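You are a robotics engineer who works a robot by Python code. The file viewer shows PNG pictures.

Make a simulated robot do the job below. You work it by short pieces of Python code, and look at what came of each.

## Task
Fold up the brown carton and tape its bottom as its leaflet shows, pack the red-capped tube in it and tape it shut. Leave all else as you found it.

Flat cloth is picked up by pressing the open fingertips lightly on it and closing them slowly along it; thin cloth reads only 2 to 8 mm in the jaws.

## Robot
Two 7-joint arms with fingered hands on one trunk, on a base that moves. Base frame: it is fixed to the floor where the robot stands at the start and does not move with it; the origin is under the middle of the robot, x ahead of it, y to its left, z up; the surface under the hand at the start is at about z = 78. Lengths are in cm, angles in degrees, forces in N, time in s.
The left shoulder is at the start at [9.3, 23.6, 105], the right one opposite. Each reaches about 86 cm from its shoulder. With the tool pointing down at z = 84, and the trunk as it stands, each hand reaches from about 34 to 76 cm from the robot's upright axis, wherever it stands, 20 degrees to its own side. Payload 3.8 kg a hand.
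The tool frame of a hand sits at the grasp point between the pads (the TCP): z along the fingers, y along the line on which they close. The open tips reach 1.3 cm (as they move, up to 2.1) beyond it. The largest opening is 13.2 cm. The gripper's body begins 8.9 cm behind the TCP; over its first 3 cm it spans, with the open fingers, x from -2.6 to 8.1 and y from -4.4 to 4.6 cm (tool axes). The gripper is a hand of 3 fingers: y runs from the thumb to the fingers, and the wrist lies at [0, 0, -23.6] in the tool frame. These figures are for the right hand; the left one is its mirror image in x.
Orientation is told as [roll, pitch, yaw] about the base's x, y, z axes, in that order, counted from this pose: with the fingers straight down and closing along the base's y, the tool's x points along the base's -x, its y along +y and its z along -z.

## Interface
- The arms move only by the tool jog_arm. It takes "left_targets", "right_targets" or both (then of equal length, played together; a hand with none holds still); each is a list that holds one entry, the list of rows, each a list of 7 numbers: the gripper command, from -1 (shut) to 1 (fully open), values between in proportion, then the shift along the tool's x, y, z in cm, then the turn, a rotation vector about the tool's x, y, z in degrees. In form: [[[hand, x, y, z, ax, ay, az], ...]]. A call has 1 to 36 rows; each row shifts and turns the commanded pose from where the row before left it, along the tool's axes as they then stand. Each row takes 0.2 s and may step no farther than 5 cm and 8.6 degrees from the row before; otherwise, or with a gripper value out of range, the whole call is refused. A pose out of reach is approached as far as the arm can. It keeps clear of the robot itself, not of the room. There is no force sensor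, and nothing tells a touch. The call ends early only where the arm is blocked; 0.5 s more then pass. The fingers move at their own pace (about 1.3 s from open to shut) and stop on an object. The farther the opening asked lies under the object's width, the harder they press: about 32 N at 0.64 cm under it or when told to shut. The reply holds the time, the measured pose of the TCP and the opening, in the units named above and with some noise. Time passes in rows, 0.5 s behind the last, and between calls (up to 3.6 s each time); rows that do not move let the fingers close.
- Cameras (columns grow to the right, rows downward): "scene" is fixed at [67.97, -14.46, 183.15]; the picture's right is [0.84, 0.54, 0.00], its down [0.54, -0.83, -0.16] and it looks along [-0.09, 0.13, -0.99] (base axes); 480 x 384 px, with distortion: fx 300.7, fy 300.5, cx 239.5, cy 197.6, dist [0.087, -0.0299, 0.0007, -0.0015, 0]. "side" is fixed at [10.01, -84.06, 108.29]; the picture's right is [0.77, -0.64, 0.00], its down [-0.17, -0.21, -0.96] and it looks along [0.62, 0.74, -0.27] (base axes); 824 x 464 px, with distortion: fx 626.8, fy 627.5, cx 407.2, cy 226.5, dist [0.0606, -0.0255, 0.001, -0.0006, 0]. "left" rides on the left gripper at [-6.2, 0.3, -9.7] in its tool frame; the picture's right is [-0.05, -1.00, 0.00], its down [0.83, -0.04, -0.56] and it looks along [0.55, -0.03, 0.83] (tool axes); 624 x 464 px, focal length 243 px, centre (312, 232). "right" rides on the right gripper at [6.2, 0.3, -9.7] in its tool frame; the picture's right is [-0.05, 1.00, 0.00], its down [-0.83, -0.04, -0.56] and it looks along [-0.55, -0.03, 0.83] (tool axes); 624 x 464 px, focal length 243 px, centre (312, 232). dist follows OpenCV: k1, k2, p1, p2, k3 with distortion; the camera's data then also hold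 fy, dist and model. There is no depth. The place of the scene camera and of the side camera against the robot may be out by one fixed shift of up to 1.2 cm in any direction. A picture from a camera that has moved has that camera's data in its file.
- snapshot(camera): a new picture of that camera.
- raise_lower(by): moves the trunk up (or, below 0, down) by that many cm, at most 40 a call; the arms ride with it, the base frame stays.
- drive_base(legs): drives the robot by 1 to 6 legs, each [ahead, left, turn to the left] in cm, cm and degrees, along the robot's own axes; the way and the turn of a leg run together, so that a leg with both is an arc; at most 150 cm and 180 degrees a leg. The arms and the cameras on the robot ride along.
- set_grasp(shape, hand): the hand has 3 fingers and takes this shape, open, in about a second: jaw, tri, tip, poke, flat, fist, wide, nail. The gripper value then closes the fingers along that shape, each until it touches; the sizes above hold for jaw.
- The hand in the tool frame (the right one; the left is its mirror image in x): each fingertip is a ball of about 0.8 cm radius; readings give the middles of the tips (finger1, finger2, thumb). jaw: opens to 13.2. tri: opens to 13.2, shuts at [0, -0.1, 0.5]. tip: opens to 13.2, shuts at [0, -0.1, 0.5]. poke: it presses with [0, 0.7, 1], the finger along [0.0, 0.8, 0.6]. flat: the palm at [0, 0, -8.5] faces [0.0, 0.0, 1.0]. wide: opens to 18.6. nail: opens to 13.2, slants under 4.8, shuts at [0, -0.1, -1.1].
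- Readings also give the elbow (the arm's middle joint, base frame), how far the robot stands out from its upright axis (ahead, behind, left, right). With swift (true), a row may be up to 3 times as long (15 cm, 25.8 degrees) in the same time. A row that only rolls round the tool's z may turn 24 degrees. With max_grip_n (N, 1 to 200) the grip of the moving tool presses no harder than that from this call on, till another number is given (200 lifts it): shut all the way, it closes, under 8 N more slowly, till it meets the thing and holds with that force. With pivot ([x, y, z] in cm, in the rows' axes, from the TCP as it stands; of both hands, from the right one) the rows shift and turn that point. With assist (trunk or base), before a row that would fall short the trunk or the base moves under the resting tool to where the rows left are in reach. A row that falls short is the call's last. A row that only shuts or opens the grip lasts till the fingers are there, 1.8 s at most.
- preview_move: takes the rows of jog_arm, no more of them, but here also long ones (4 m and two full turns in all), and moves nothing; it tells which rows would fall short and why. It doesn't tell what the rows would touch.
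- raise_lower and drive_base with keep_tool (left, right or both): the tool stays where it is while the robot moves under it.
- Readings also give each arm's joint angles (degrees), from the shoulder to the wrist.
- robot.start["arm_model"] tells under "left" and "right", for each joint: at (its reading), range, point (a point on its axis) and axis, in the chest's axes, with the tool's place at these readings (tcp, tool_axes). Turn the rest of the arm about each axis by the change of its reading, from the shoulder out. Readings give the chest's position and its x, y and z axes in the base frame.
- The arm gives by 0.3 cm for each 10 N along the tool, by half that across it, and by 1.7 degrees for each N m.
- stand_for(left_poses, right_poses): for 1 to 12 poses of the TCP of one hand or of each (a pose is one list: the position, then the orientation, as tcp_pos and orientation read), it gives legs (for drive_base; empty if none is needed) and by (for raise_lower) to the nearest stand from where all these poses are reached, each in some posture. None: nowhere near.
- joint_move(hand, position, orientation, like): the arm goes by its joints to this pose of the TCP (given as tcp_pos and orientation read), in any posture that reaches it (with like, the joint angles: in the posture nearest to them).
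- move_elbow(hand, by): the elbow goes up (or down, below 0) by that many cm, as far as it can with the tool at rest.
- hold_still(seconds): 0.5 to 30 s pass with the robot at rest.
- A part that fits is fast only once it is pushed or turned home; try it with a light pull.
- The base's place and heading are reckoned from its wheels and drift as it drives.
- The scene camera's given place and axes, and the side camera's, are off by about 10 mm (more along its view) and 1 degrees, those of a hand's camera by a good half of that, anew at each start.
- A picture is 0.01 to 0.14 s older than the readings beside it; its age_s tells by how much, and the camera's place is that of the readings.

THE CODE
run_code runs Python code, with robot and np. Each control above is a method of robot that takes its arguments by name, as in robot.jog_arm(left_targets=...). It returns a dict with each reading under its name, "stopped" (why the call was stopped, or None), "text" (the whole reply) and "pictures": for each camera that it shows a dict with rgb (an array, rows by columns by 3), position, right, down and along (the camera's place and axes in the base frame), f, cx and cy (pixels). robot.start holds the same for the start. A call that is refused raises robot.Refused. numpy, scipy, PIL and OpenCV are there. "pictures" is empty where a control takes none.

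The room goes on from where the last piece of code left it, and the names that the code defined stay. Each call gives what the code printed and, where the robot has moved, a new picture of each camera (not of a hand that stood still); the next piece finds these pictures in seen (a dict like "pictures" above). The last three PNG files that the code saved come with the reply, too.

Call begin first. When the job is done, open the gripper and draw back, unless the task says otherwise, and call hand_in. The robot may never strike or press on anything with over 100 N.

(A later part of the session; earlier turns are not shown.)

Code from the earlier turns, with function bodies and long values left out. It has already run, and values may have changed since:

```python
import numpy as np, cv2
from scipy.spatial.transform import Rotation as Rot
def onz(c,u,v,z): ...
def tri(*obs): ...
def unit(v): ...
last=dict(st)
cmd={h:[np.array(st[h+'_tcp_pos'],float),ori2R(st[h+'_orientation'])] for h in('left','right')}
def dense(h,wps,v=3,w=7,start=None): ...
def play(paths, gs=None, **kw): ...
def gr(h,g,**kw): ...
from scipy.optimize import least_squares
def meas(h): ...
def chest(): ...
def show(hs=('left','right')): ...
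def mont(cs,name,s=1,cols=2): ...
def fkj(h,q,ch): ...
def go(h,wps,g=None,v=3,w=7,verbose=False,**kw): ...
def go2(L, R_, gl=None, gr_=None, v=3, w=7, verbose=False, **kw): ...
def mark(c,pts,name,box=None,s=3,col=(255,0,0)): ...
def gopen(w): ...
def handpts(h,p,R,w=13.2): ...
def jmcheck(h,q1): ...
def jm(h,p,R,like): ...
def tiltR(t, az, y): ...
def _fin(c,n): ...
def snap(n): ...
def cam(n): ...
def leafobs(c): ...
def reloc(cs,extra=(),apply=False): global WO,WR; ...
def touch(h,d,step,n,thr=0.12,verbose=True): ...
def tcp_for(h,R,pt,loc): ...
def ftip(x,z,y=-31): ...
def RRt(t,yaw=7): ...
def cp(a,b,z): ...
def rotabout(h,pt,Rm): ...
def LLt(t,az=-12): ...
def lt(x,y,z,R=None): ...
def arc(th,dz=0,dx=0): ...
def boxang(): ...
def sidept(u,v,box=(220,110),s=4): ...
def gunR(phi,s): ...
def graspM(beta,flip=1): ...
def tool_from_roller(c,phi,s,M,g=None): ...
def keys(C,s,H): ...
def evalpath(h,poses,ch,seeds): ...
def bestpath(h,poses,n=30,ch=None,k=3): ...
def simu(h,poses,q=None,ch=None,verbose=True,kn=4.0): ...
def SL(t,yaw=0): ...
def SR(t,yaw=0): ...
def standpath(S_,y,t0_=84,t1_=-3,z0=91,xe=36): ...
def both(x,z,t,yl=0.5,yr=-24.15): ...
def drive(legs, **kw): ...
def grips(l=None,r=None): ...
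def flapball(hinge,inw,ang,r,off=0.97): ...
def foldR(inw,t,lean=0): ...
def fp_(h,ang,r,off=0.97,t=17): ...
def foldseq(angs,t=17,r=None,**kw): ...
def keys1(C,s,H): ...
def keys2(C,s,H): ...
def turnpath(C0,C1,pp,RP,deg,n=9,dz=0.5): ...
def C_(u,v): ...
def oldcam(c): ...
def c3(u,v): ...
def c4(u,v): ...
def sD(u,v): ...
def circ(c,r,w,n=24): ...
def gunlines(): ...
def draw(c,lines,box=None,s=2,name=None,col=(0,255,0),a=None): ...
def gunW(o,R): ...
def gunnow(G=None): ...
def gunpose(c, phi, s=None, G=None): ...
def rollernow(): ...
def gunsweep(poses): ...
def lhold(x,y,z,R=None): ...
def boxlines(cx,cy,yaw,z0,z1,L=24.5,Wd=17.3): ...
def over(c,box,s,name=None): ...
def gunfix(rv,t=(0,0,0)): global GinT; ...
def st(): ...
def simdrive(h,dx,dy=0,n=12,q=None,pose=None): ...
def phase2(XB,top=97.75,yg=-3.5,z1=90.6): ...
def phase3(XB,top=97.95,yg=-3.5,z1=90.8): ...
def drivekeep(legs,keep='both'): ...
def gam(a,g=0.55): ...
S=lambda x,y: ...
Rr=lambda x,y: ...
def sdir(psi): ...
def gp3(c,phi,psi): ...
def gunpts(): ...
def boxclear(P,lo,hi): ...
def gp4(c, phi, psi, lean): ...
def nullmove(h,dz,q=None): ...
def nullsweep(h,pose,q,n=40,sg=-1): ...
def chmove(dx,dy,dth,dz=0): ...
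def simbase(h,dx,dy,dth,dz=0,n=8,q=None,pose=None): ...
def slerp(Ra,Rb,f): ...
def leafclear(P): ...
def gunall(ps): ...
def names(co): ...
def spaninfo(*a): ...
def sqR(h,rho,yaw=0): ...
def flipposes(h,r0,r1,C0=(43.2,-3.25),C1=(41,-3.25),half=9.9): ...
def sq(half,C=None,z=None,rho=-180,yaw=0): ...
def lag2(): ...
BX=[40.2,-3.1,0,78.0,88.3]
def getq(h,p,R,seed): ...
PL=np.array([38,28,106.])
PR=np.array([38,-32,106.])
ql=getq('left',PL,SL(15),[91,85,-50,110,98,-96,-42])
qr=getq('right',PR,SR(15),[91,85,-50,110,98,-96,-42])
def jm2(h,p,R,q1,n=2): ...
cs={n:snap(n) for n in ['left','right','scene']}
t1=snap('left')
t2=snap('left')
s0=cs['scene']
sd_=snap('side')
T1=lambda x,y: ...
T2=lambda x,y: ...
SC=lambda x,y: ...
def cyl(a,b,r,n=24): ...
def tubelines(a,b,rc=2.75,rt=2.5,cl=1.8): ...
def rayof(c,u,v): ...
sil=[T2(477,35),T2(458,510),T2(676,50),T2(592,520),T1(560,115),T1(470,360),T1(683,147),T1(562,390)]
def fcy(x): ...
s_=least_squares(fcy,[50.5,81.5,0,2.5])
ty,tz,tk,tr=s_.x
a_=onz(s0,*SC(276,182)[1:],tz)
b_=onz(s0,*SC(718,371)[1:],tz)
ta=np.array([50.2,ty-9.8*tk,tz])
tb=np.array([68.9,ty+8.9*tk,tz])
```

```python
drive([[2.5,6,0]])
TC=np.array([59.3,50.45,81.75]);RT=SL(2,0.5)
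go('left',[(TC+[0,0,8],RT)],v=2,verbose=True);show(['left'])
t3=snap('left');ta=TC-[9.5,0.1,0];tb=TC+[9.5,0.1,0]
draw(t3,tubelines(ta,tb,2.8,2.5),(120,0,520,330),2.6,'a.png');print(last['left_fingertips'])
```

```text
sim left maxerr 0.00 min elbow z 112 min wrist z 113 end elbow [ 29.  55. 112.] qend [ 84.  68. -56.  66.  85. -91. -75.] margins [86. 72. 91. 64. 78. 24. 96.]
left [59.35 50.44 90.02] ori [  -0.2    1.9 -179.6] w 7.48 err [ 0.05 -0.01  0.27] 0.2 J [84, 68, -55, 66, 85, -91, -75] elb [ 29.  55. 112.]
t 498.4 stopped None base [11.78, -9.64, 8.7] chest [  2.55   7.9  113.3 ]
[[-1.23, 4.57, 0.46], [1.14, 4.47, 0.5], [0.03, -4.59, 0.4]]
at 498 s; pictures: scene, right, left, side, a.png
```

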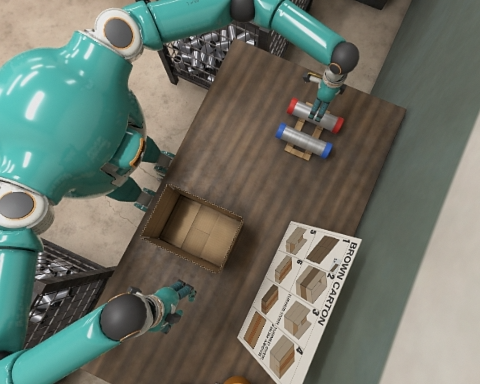

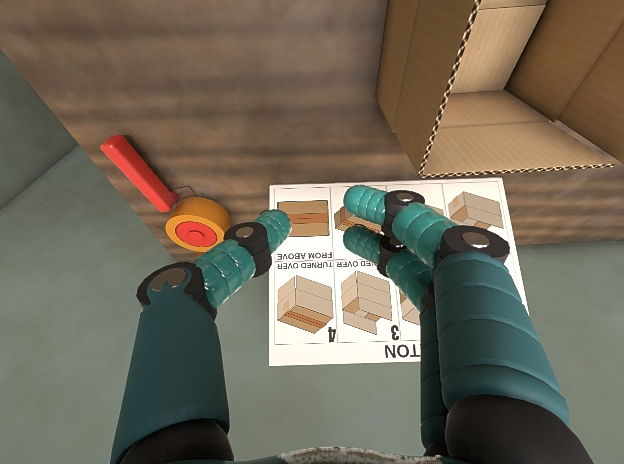

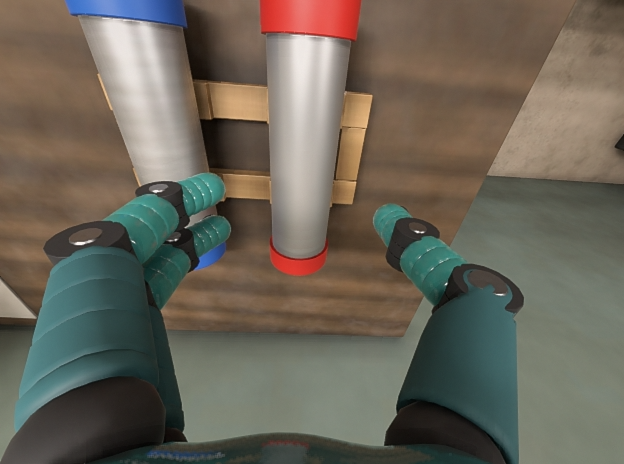

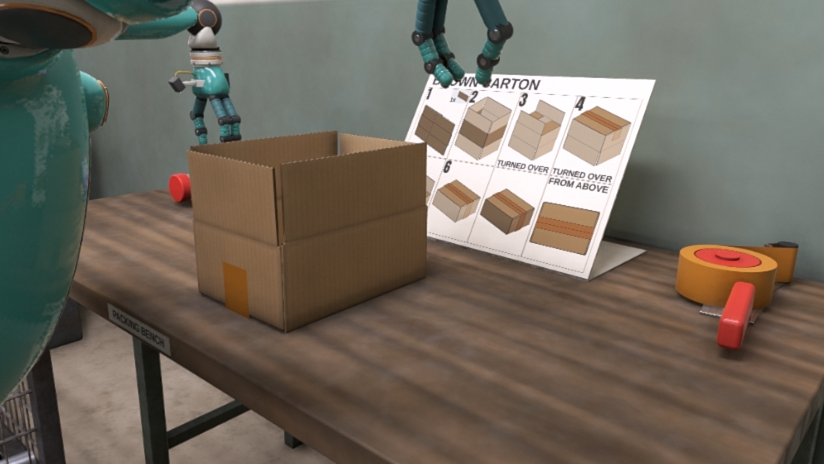

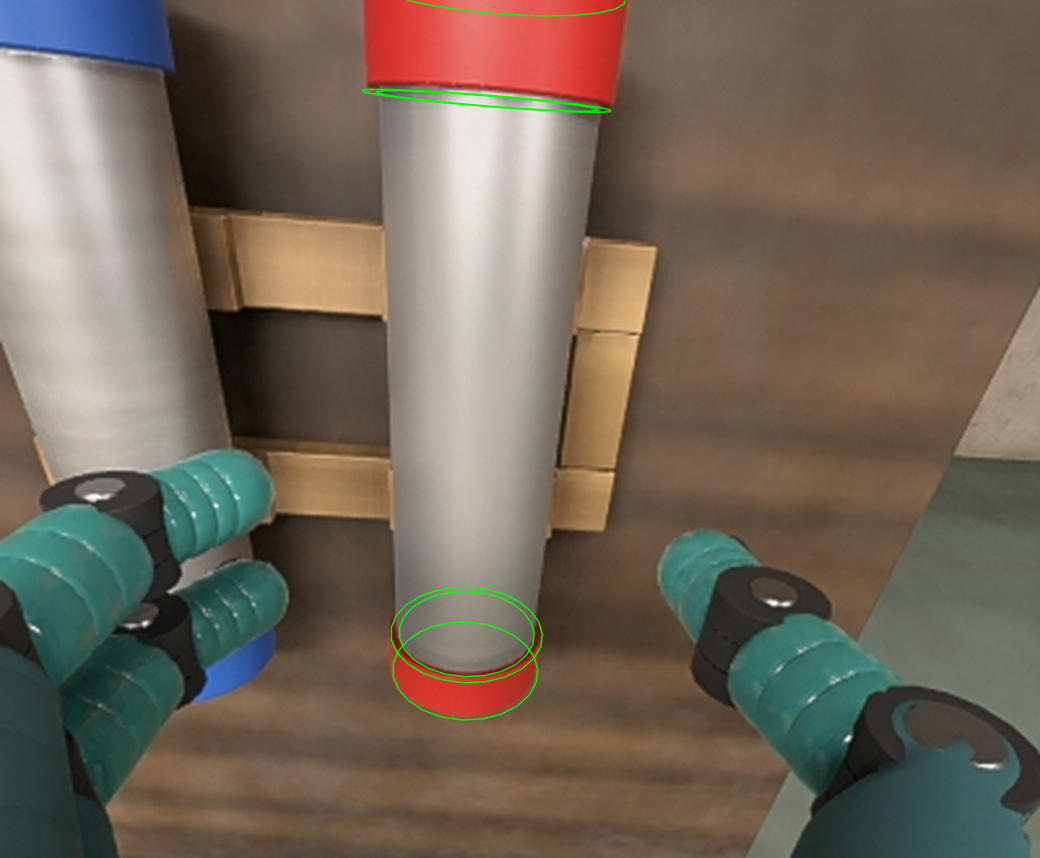

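```python
gr('left',gopen(6.8))
go('left',[(TC+[0,0,2.5],RT)],v=1.5);go('left',[(TC+[0,0,0.0],RT)],v=.6);show(['left'])
gr('left',-1,max_grip_n=20);show(['left']);print(last['left_fingertips'])
pT=meas('left')[0].copy()
go('left',[(TC+[0,0,1.5],RT)],v=.5);go('left',[(TC+[0,0,4.5],RT)],v=1);show(['left'])
```

```text
left [59.33 50.38 81.74] ori [  -0.2    1.9 -179.7] w 6.71 err [ 0.03 -0.07 -0.01] 0.3 J [77, 64, -56, 63, 82, -83, -76] elb [ 29.  54. 108.]
t 501.8 stopped None base [11.77, -9.64, 8.7] chest [  2.55   7.91 113.3 ]
left [59.36 50.37 81.77] ori [  -0.1    1.9 -179.6] w 4.39 err [ 0.06 -0.08  0.02] 0.2 J [77, 64, -56, 63, 82, -83, -76] elb [ 29.  54. 108.]
t 503.4 stopped None base [11.77, -9.65, 8.7] chest [  2.55   7.91 113.3 ]
[[-1.25, 2.99, 0.47], [1.2, 3.01, 0.47], [0.02, -2.83, 0.4]]
left [59.25 50.44 86.31] ori [  -0.2    1.9 -179.6] w 4.37 err [-0.05 -0.01  0.06] 0.2 J [81, 67, -56, 66, 84, -88, -75] elb [ 29.  55. 111.]
t 506.1 stopped None base [11.77, -9.65, 8.7] chest [  2.68   8.11 113.32]
at 506 s; pictures: scene, left, side
```

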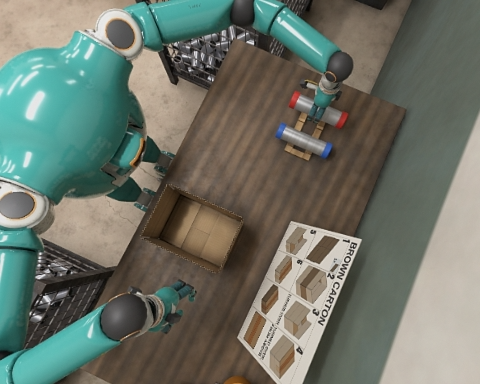

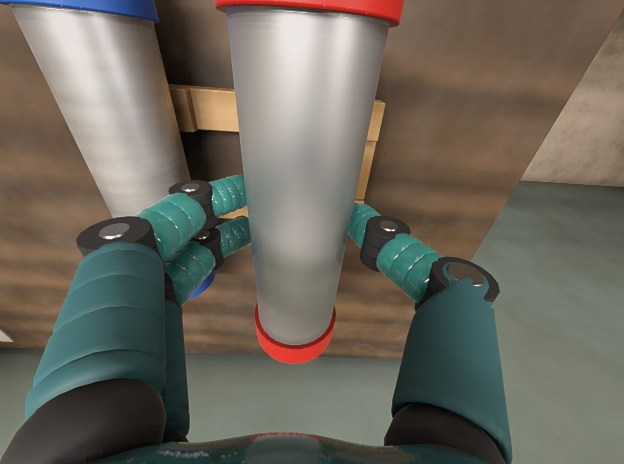

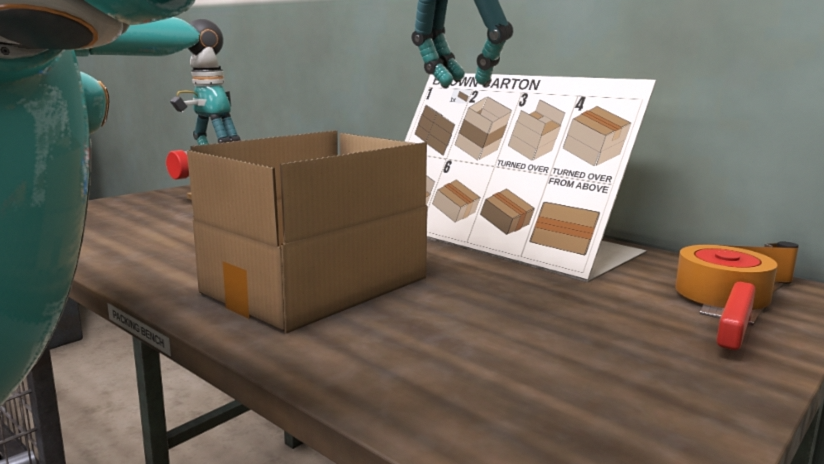

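```python
go2([(np.array([56,50,101.5]),RT)],[(np.array([42,-27,107]),SR(15))],v=2.5,verbose=True)
drive([[-8,-11,0]]);show()
cs={n:snap(n) for n in ['left','right']};reloc([cs['left'],cs['right']],apply=True)
go('left',[(np.array([42,15,101.8]),RT),(np.array([40.4,-3.1,101.8]),SL(2,0))],v=2.5,verbose=True);show(['left'])
cs={n:snap(n) for n in ['left','right','side','scene']}
bl=boxlines(40.2,-3.1,0,88.3,96.7)
mont([draw(cs['left'],bl,None,1.5),draw(cs['right'],bl,None,1.5)],'a.png',1);draw(cs['side'],bl,(140,0,480,360),2.8,'b.png');
```

```text
sim left maxerr 0.00 min elbow z 112 min wrist z 112 end elbow [ 27.  57. 117.] qend [  93.   76.  -53.   74.   91. -103.  -70.] margins [77. 71. 92. 66. 73. 12. 98.]
sim right maxerr 0.00 min elbow z 121 min wrist z 129 end elbow [ 13. -46. 124.] qend [ 89. 109. -46. 124. 106. -87. -46.] margins [ 77.  38.  99.  20.  58.  21. 126.]
left [ 47.99  38.63 101.69] ori [  -0.2    1.9 -179.7] w 4.22 err [0. 0. 0.] 0.0 J [91, 75, -51, 74, 89, -104, -70] elb [ 19.  46. 117.]
right [ 34.28 -38.24 106.91] ori [  0.  -15.1  -0.2] w 2.58 err [0. 0. 0.] 0.0 J [87, 109, -46, 124, 106, -87, -46] elb [  5. -57. 124.]
t 510.5 stopped None base [5.46, -21.94, 8.4] chest [ -5.14  -3.12 113.37]
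reloc n 29 dx,dy,dyaw,dz [ 0.05  0.07 -0.14  0.19] res 0.76
sim left maxerr 0.00 min elbow z 117 min wrist z 125 end elbow [ 30.  25. 120.] qend [114.  37. -66.  89.  97. -99. -13.] margins [ 56.  60.  81.  43.  67.  11. 107.]
left [ 40.42  -3.01 101.68] ori [  0.   2. 180.] w 4.18 err [ 0.02  0.09 -0.12] 0.0 J [111, 36, -63, 89, 94, -101, -13] elb [ 30.  25. 119.]
t 515.2 stopped None base [5.45, -21.96, 8.4] chest [ -5.21  -3.2  113.4 ]
at 515 s; pictures: scene, right, left, side, a.png, b.png
```

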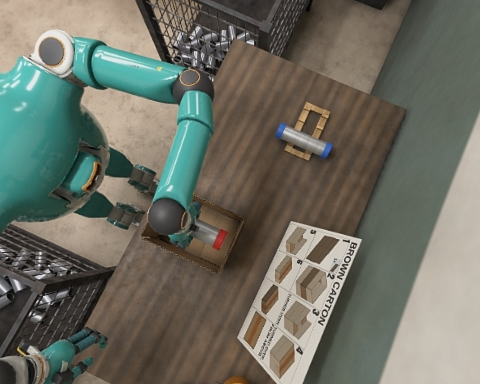

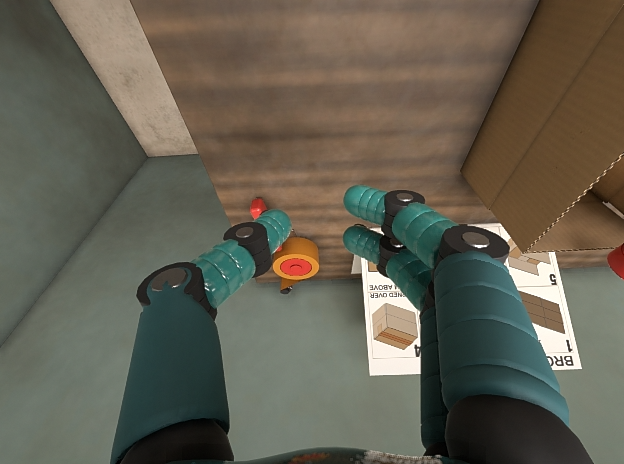

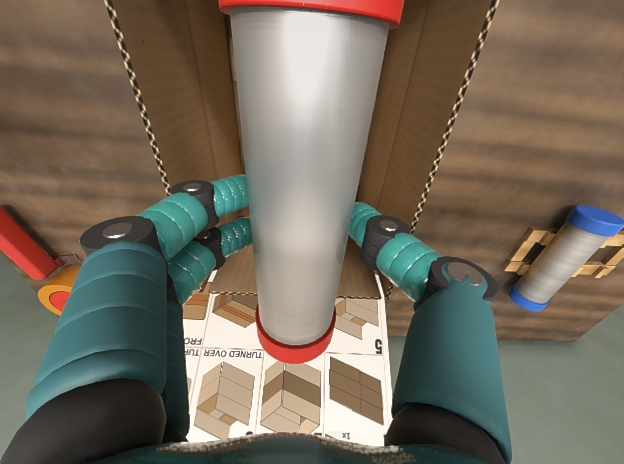

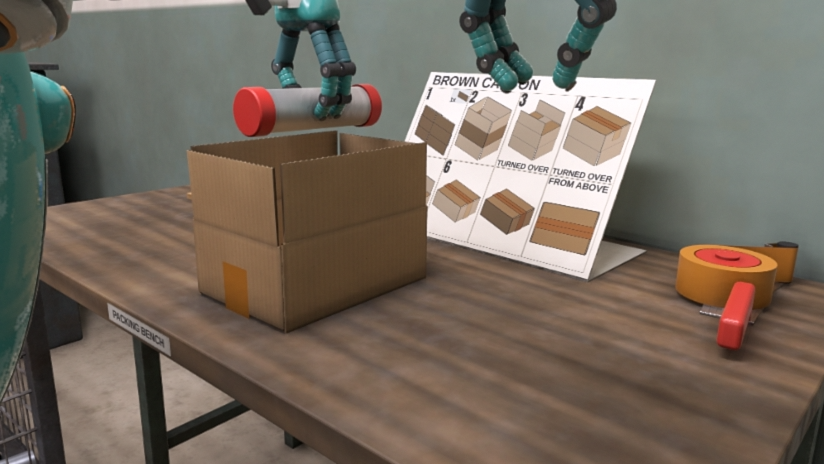

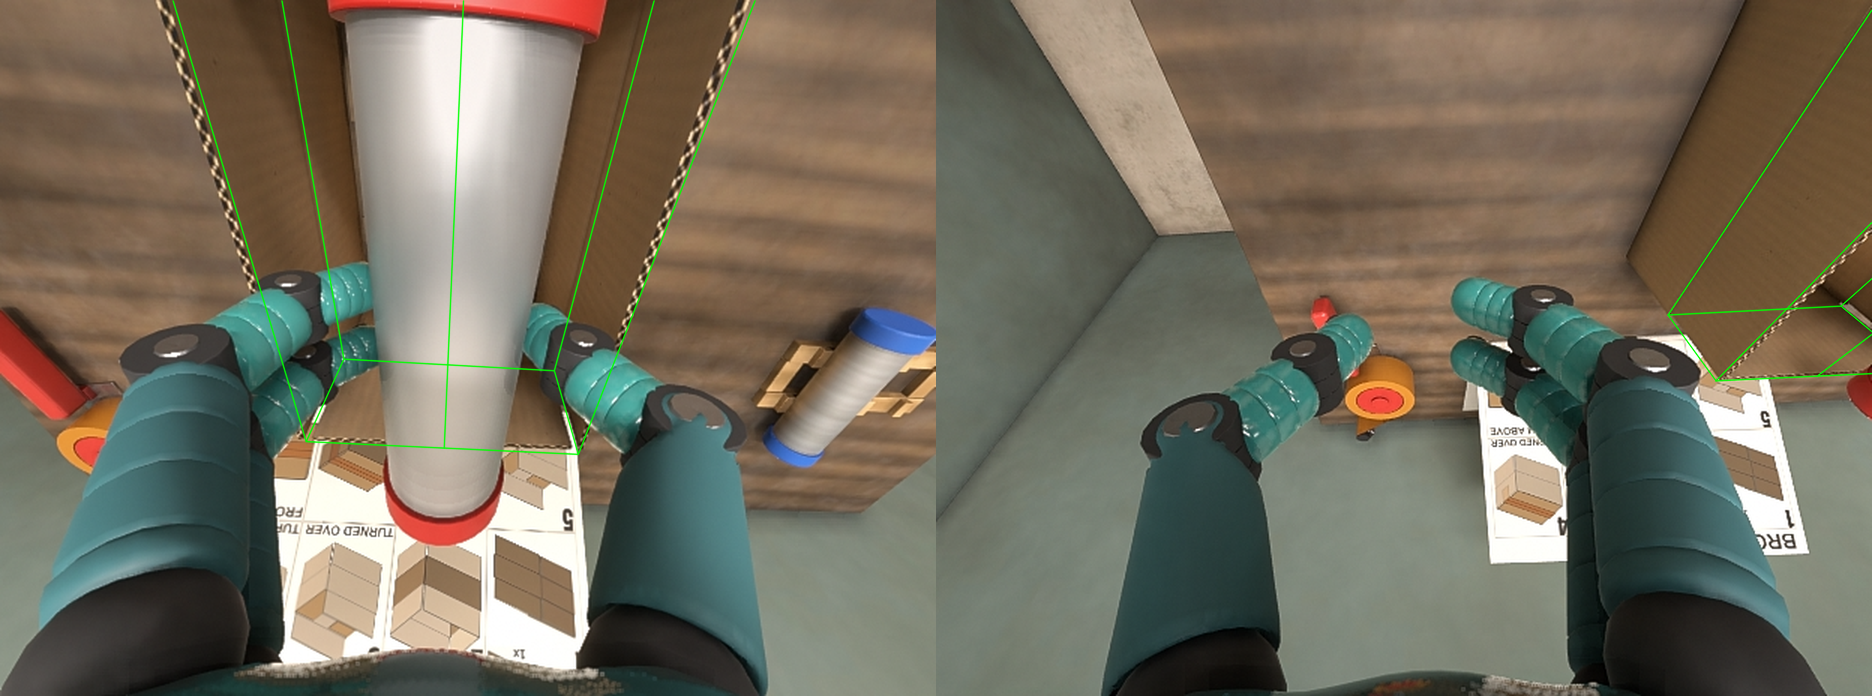

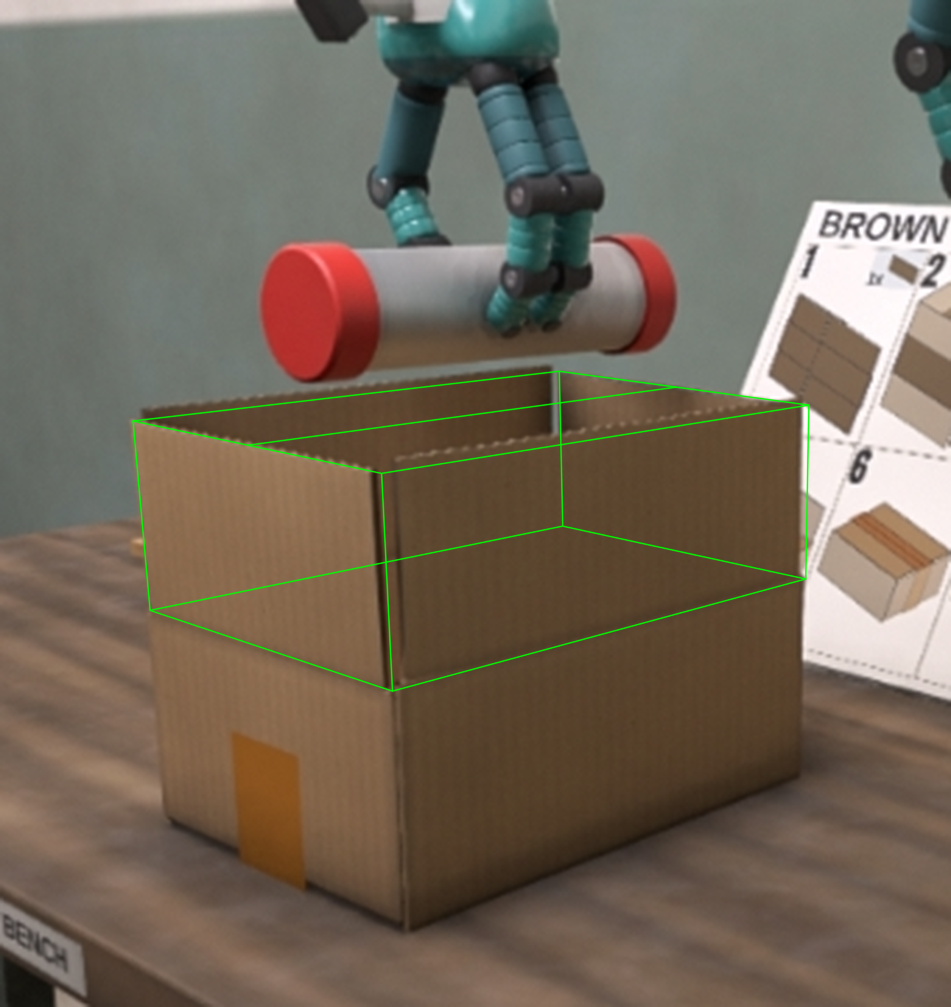

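```python
RT=SL(2,0);PB=np.array([40.4,-3.2,0])
go('left',[(PB+[0,0,88],RT)],v=1.8,verbose=True);show(['left']);k1=snap('side')
go('left',[(PB+[0,0,82.6],RT)],v=1);show(['left'])
touch('left',[0,0,-1],0.3,8,thr=0.15)
cs={n:snap(n) for n in ['left','side']}
mont([mark(k1,[],None,(140,0,480,360),2),mark(cs['side'],[],None,(140,0,480,360),2)],'a.png',1)
```

```text
sim left maxerr 0.00 min elbow z 112 min wrist z 112 end elbow [ 31.  25. 112.] qend [101.  34. -73.  92.  84. -89. -12.] margins [ 60.  57.  74.  51.  70.  15. 160.]
left [40.62 -3.13 87.82] ori [  0.   2. 180.] w 4.18 err [ 0.22  0.07 -0.18] 0.0 J [99, 33, -71, 92, 83, -91, -12] elb [ 31.  26. 111.]
t 517.1 stopped None base [5.46, -21.96, 8.4] chest [ -5.2   -3.22 113.4 ]
left [40.69 -3.01 82.32] ori [  0.    2.  179.9] w 4.18 err [ 0.29  0.19 -0.28] 0.1 J [95, 32, -74, 90, 78, -86, -13] elb [ 30.  25. 109.]
t 518.8 stopped None base [5.45, -21.96, 8.4] chest [ -5.21  -3.22 113.39]
0 cmd [40.4 -3.2 82.3] lag 0.10 tipdefl 0.00 tips z [81.45 81.69 81.69]
1 cmd [40.4 -3.2 82. ] lag 0.11 tipdefl 0.00 tips z [81.16 81.4  81.4 ]
2 cmd [40.4 -3.2 81.7] lag 0.36 tipdefl 0.00 tips z [81.11 81.36 81.35]
at 520 s; pictures: scene, left, side, a.png
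```

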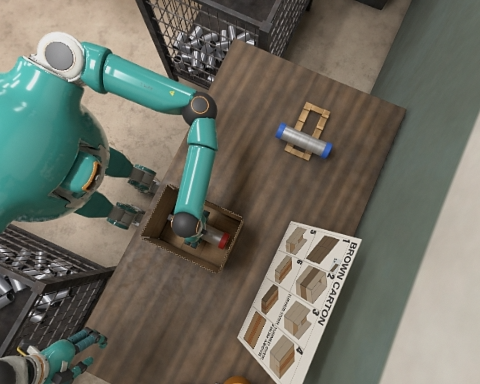

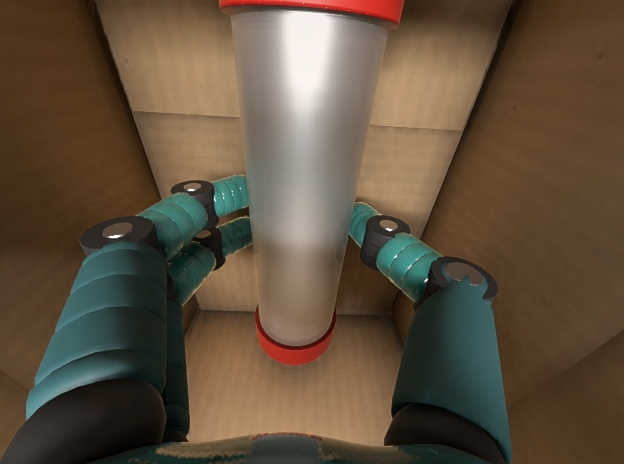

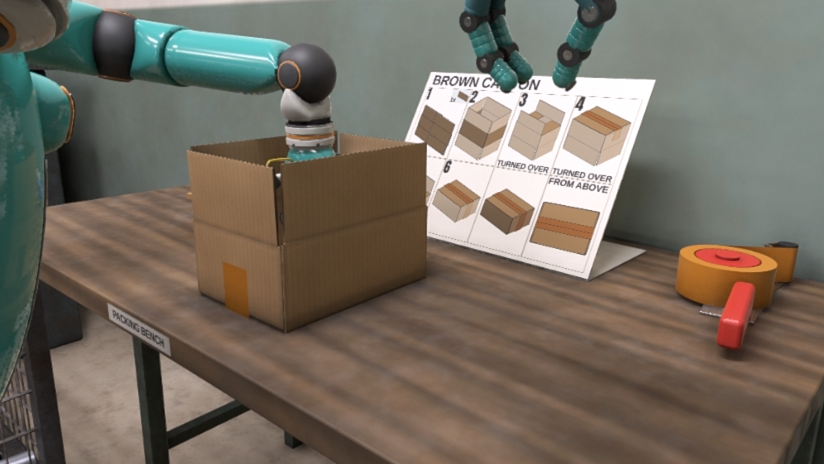

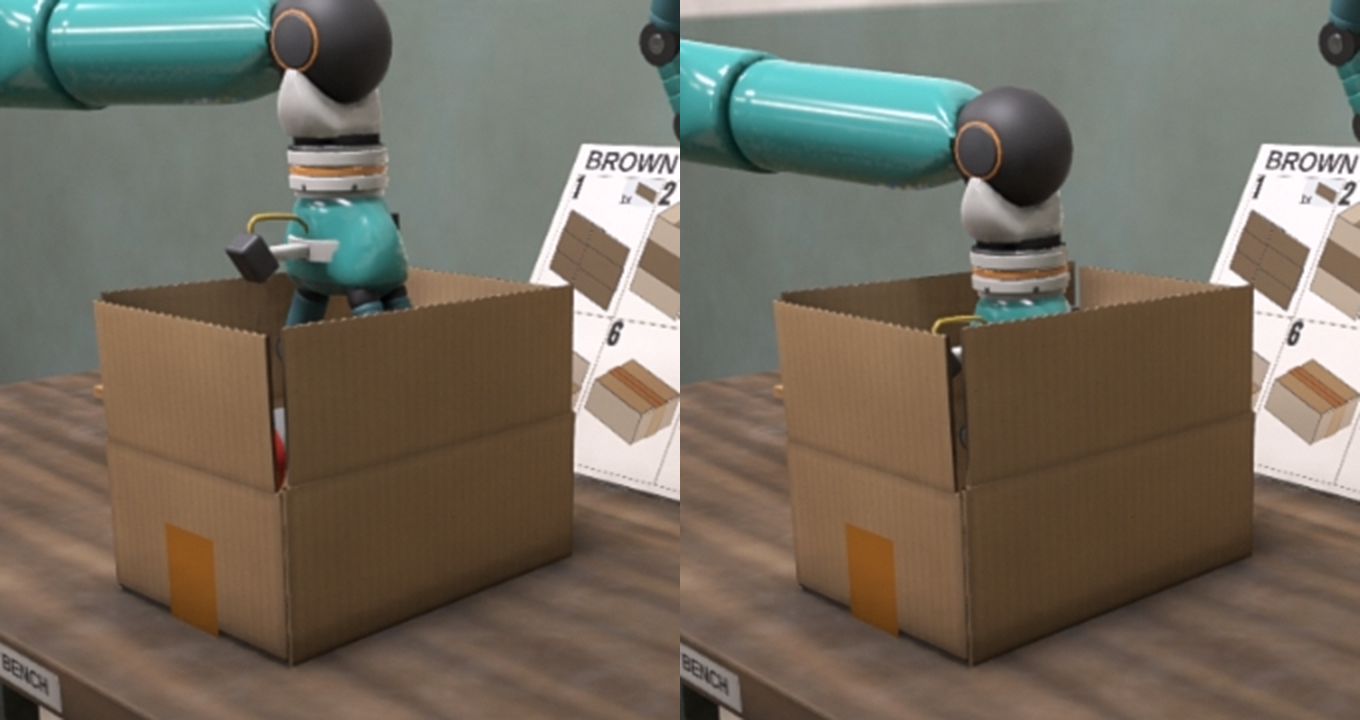

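```python
p,R=cmd['left'];go('left',[(p+[0,0,0.15],R)],v=.3)
play({'left':[tuple(cmd['left'])]*4},{'left':[gopen(w) for w in (4.2,5.2,6.2,7.0)]});gr('left',gopen(7.0))
go('left',[(PB+[0,0,87],RT)],v=1);go('left',[(PB+[0,0,101],RT)],v=2,max_grip_n=200);show(['left'])
cs={n:snap(n) for n in ['left','side']}
draw(cs['left'],bl,None,1.8,'a.png');
```

```text
left [ 40.55  -2.96 100.89] ori [  -0.1    2.  -179.9] w 6.98 err [ 0.15  0.24 -0.11] 0.1 J [111, 36, -64, 89, 94, -100, -13] elb [ 30.  25. 119.]
t 526.2 stopped None base [5.45, -21.96, 8.4] chest [ -5.27  -3.06 113.53]
at 526 s; pictures: scene, left, side, a.png
```

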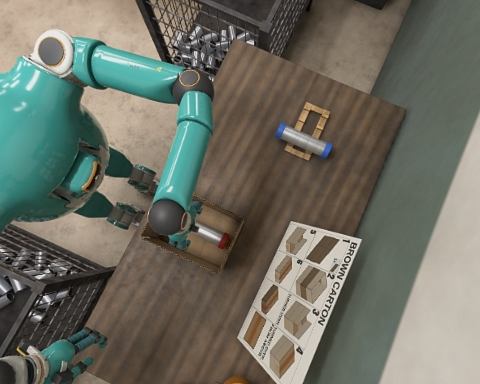

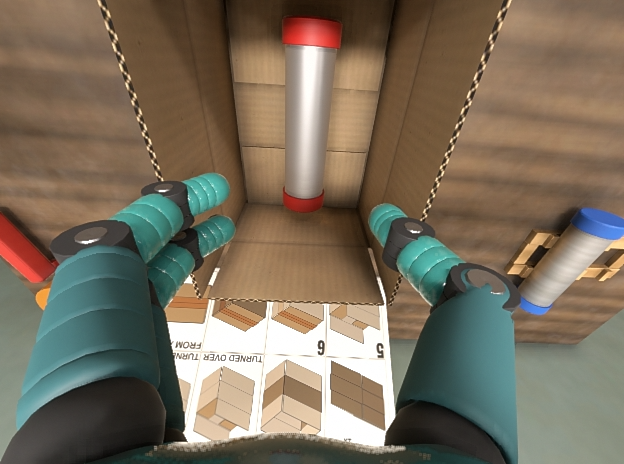

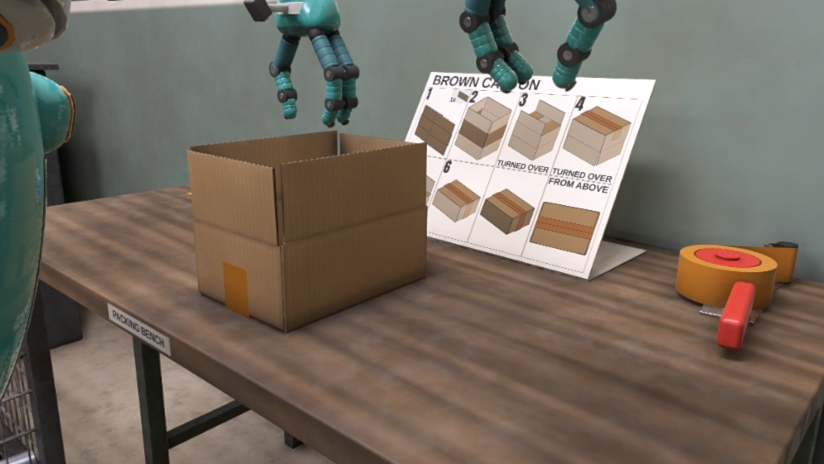

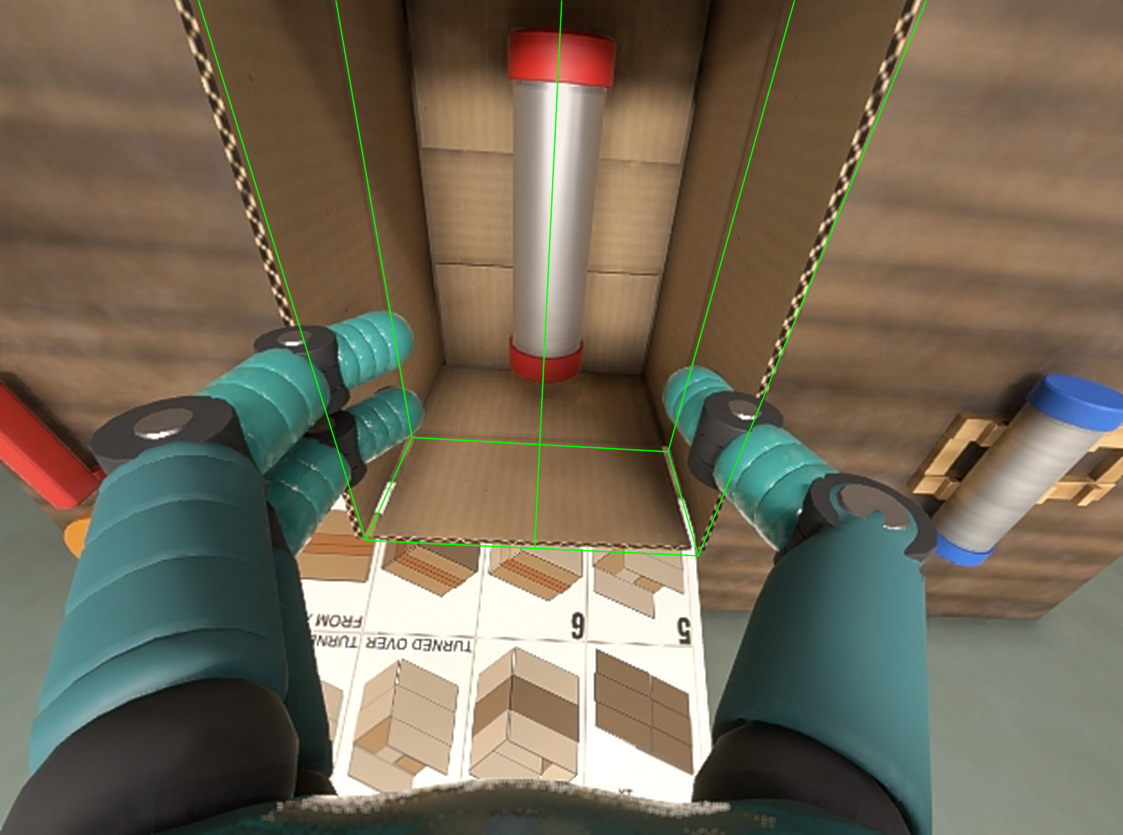

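```python
go('left',[(np.array([48,6,104.]),SL(15))],v=2.5)
drive([[-6.5,0,0]]);grips(gopen(1.6),gopen(1.6))
cs={n:snap(n) for n in ['left','right']};reloc([cs['left'],cs['right']],apply=True);show()
TP={h:np.array(last[h+'_fingertips']) for h in cmd};print(TP)
HS={'right':(np.array([28.15,-5.0,88.0]),np.array([1.,0,0])),'left':(np.array([52.25,-1.5,88.0]),np.array([-1.,0,0]))}
def sflap(h,a,r,t,extra=0):
    R=SL(t) if h=='left' else SR(t);hg,inw=HS[h];ar=np.radians(a);z=np.array([0,0,1.])
    d=np.cos(ar)*z+np.sin(ar)*inw;n=np.sin(ar)*z-np.cos(ar)*inw;B=TP[h]@R.T
    k=np.argmin(B@n);p=hg+r*d+(1.05+extra)*n-B[k];p[1]=hg[1]
    return p,R
def tilts(a): return (22-14*min(a,110)/110,10+15*min(a,110)/110)
def sseq(angs,extra=0):
    rr=lambda a:np.interp(a,[0,60,90,120],[7.0,6.8,5.8,5.2])
    return [sflap('left',a,rr(a),tilts(max(a,0))[0],extra) for a in angs],[sflap('right',a,rr(a),tilts(max(a,0))[1],extra) for a in angs]
L_,R_=sseq([-12,0,20,40,60,75,90,105,116])
for l,r in zip(L_,R_):
    A1=handpts('left',*l);A2=handpts('right',*r);print(l[0].round(1),r[0].round(1),'gap %.1f'%np.linalg.norm(A1[:,None]-A2[None],axis=2).min(),'R minX %.1f'%A2[:,0].min())
simu('left',dense('left',[(L_[0][0]+[0,0,6],L_[0][1])]+L_)); simu('right',dense('right',[(R_[0][0]+[0,0,6],R_[0][1])]+R_))
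```

```text
reloc n 34 dx,dy,dyaw,dz [ 0.01  0.66 -0.44  0.11] res 0.46
left [ 41.51   5.71 103.93] ori [  -0.1   15.2 -179.6] w 1.36 err [-0.11 -0.07  0.01] 0.1 J [110, 49, -63, 93, 85, -97, -24] elb [ 22.  31. 120.]
right [ 28.09 -38.82 106.83] ori [  0.  -15.1   0.4] w 1.6 err [-0.17 -0.21  0.1 ] 0.0 J [87, 109, -46, 124, 106, -87, -46] elb [ -1. -58. 124.]
t 530.6 stopped None base [-0.36, -22.77, 8.3] chest [-11.64  -4.05 113.38]
{'left': array([[-1.23,  1.44,  0.53],
       [ 1.17,  1.39,  0.46],
       [-0.01, -1.49,  0.31]]), 'right': array([[ 1.23,  1.63,  0.48],
       [-1.15,  1.55,  0.45],
       [ 0.06, -1.56,  0.4 ]])}
[55.7 -1.5 95.6] [24.5 -5.  94.9] gap 16.9 R minX 13.5
[54.2 -1.5 96. ] [25.9 -5.  95.2] gap 14.2 R minX 14.9
[51.8 -1.5 95.8] [28.3 -5.  95.1] gap 10.6 R minX 16.9
[49.7 -1.5 94.8] [30.5 -5.  94.1] gap 7.5 R minX 18.7
[47.9 -1.5 93.1] [32.3 -5.  92.4] gap 5.6 R minX 20.0
[47.5 -1.5 91.4] [35.  -5.  91.5] gap 4.8 R minX 22.4
[47.6 -1.5 89.8] [34.9 -5.  90. ] gap 4.9 R minX 22.0
[45.4 -1.5 87.9] [34.7 -5.  88.5] gap 4.5 R minX 21.5
[45.8 -1.5 86.9] [34.3 -5.  87.6] gap 4.9 R minX 21.0
sim left maxerr 0.01 min elbow z 111 min wrist z 110 end elbow [ 24.  22. 111.] qend [101.  29. -71.  68.  78. -85. -32.] margins [ 55.  47.  76.  45.  81.  20. 128.]
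sim right maxerr 0.00 min elbow z 113 min wrist z 109 end elbow [ 25. -35. 113.] qend [101.  41. -80. 115.  60. -87.  10.] margins [ 58.  43.  67.  12.  60.  15. 133.]
at 531 s; pictures: scene, right, left, side
```

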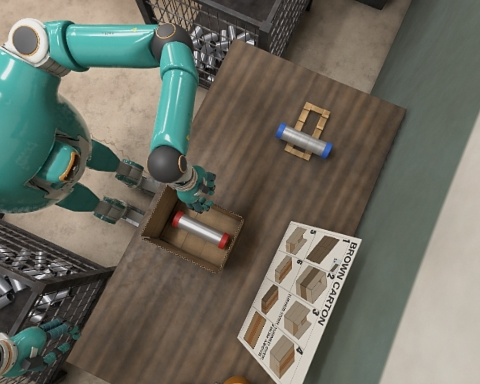

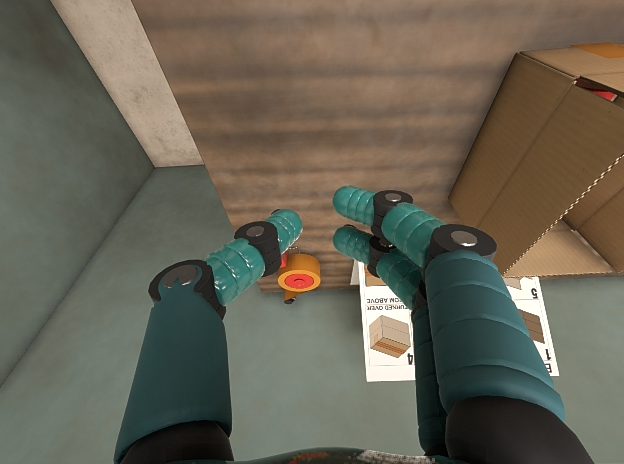

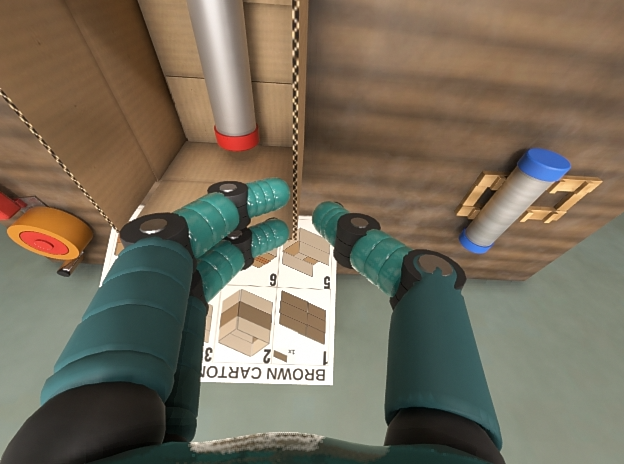

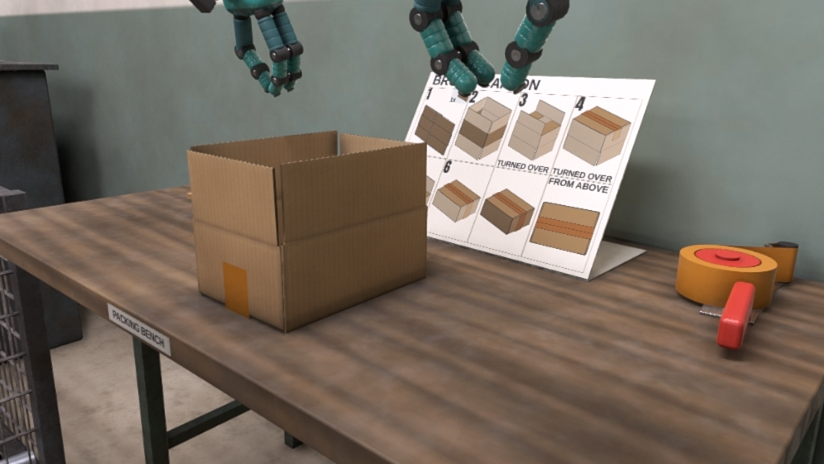

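```python
def sflap(h,a,r,t,extra=0):
    R=SL(t) if h=='left' else SR(t);hg,inw=HS[h];ar=np.radians(a);z=np.array([0,0,1.])
    d=np.cos(ar)*z+np.sin(ar)*inw;n=np.sin(ar)*z-np.cos(ar)*inw;B=TP[h]@R.T
    return hg+r*d+(1.05+extra-(B@n).min())*n,R
def sseq(angs,extra=0):
    rr=lambda a:np.interp(a,[0,60,90,120],[7.4,6.4,5.9,5.6])
    return [sflap('left',a,rr(a),tilts(max(a,0))[0],extra) for a in angs],[sflap('right',a,rr(a),tilts(max(a,0))[1],extra) for a in angs]
L_,R_=sseq([-14])
go2([(L_[0][0]+[0,0,7],L_[0][1]),L_[0]],[(R_[0][0]+[0,0,8],R_[0][1]),R_[0]],v=2.5,verbose=True);show()
k0=snap('side');k0s=snap('scene')
go2(*sseq([0,15,30,45,60]),v=0.7,w=3,verbose=True);lag2()
cs={n:snap(n) for n in ['side','scene']}
mont([draw(k0,boxlines(*BX),(100,0,480,360),2),draw(cs['side'],boxlines(*BX),(100,0,480,360),2)],'a.png',1)
```

```text
sim left maxerr 0.00 min elbow z 115 min wrist z 117 end elbow [ 25.  18. 115.] qend [109.  24. -71.  50.  73. -78. -41.] margins [ 55.  47.  76.  45.  80.  19. 127.]
sim right maxerr 0.00 min elbow z 118 min wrist z 118 end elbow [ 25. -35. 118.] qend [108.  43. -71. 123.  87. -93.  15.] margins [ 56.  43.  76.  13.  59.  14. 132.]
left [55.74 -1.76 94.8 ] ori [   0.2   22.1 -179.9] w 1.56 err [ 0.02 -0.26  0.04] 0.2 J [108, 24, -69, 50, 71, -79, -42] elb [ 24.  18. 115.]
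right [24.01 -5.18 94.76] ori [  0.1 -10.    0.2] w 1.6 err [-0.25 -0.18  0.1 ] 0.3 J [106, 43, -68, 123, 86, -95, 14] elb [ 25. -35. 116.]
t 534.8 stopped None base [-0.36, -22.77, 8.3] chest [-11.65  -3.95 113.5 ]
sim left maxerr 0.02 min elbow z 114 min wrist z 116 end elbow [ 24.  23. 114.] qend [105.  31. -68.  70.  75. -87. -30.] margins [ 62.  48.  78.  51.  89.  28. 132.]
sim right maxerr 0.01 min elbow z 116 min wrist z 115 end elbow [ 25. -35. 116.] qend [106.  43. -75. 114.  74. -89.   5.] margins [ 63.  66.  72.  22.  78.  20. 158.]
L [-0.04 -0.13  0.26] R [ 0.02 -0.05  0.3 ] sep 15.36 w 1.57 1.6 [0.5 0.4 0.4] [0.5 0.4 0.4]
at 538 s; pictures: scene, right, left, side, a.png
```

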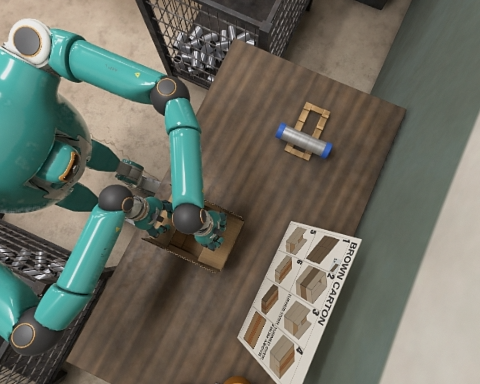

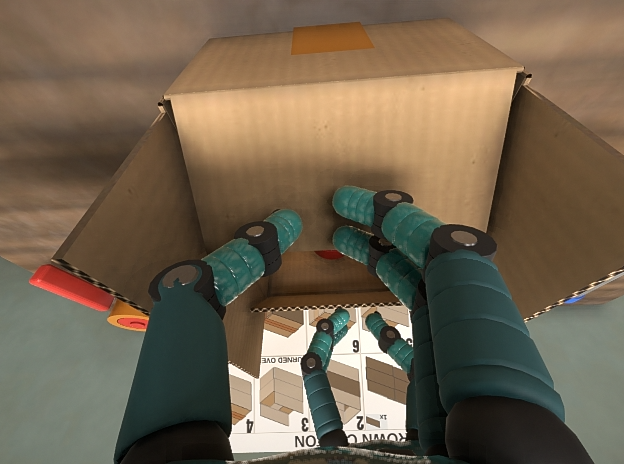

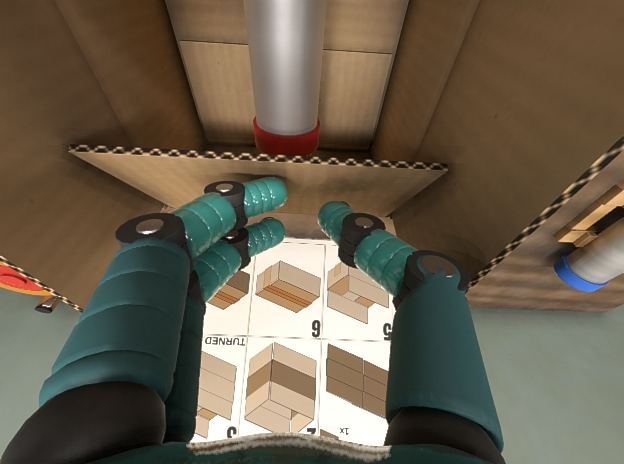

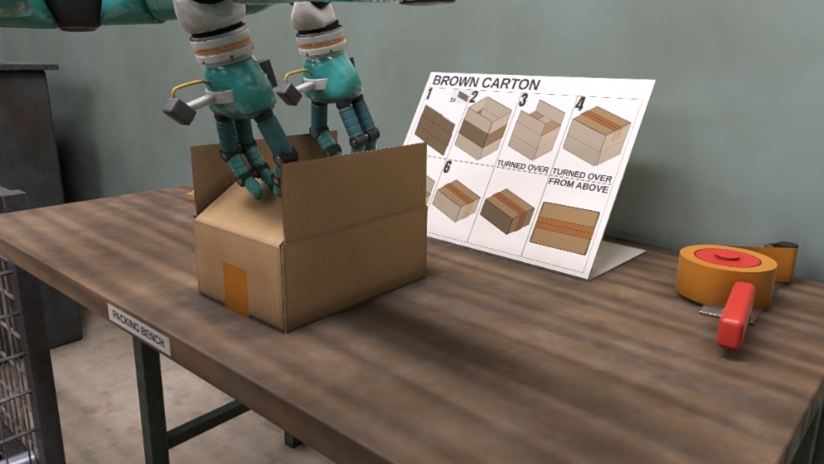

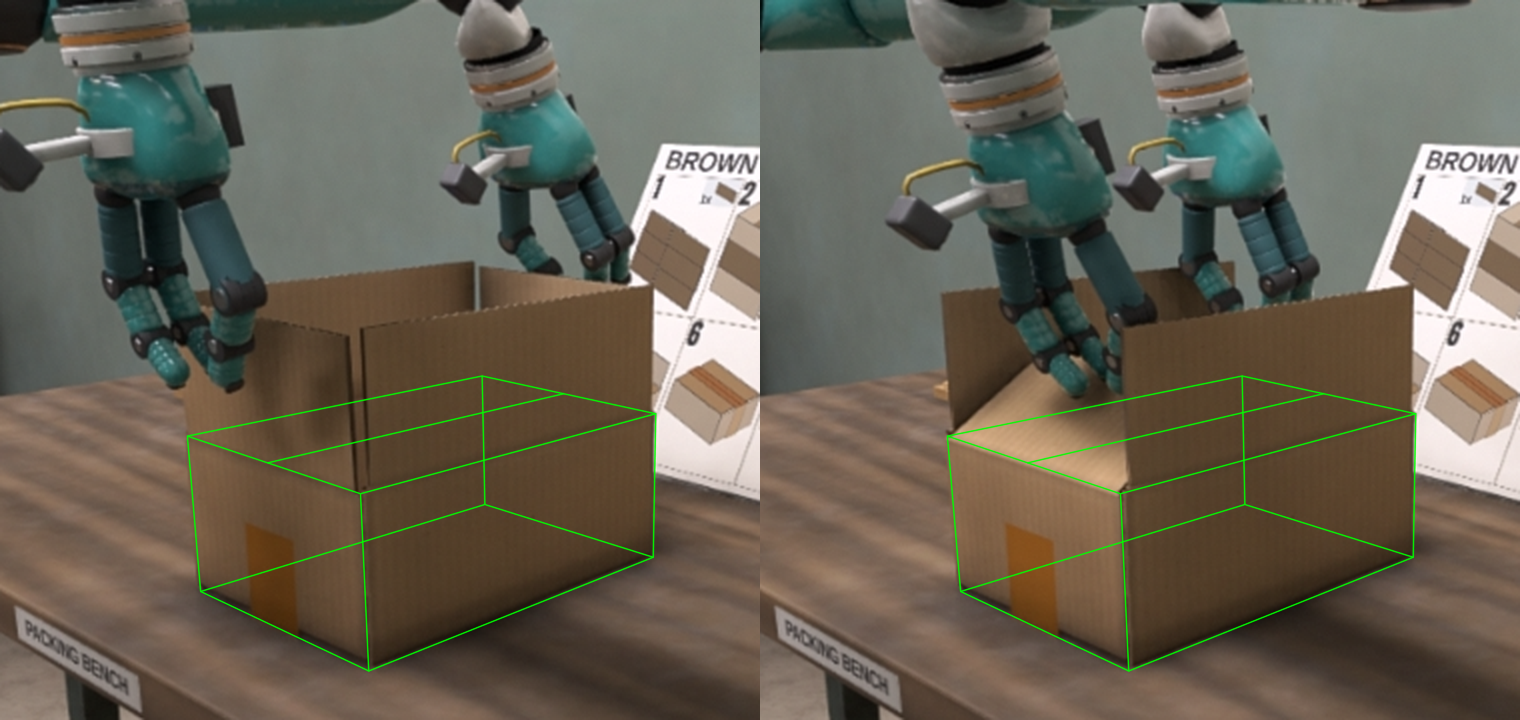

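```python
go2(*sseq([75,90,100]),v=0.7,w=3,verbose=True);lag2()
for a in (106,111,115):
    go2(*sseq([a]),v=0.4,w=3);print(a,end=' ');lag2()
cs={n:snap(n) for n in ['left','right']}
mont([cs['left'],cs['right']],'a.png',1.5)
```

```text
sim left maxerr 0.01 min elbow z 112 min wrist z 112 end elbow [ 24.  22. 112.] qend [101.  29. -70.  68.  77. -85. -32.] margins [ 65.  52.  77.  66.  87.  29. 140.]
sim right maxerr 0.01 min elbow z 114 min wrist z 111 end elbow [ 25. -35. 114.] qend [101.  42. -78. 114.  63. -88.   8.] margins [ 66.  65.  69.  30.  92.  25. 164.]
L [-0.26 -0.13  0.2 ] R [-0.22 -0.1   0.37] sep 12.50 w 1.49 1.55 [0.6 0.4 0.4] [0.5 0.4 0.4]
106 L [-0.05 -0.02  0.23] R [-0.33 -0.12  0.43] sep 12.81 w 1.64 1.56 [0.5 0.5 0.4] [0.5 0.4 0.4]
111 L [-0.14 -0.18  0.22] R [-0.11 -0.18  0.29] sep 12.51 w 1.45 1.61 [0.6 0.5 0.4] [0.5 0.4 0.4]
115 L [-0.15 -0.07  0.26] R [-0.18 -0.1   0.39] sep 12.65 w 1.49 1.61 [0.6 0.5 0.4] [0.5 0.4 0.4]
at 542 s; pictures: scene, right, left, side, a.png
```

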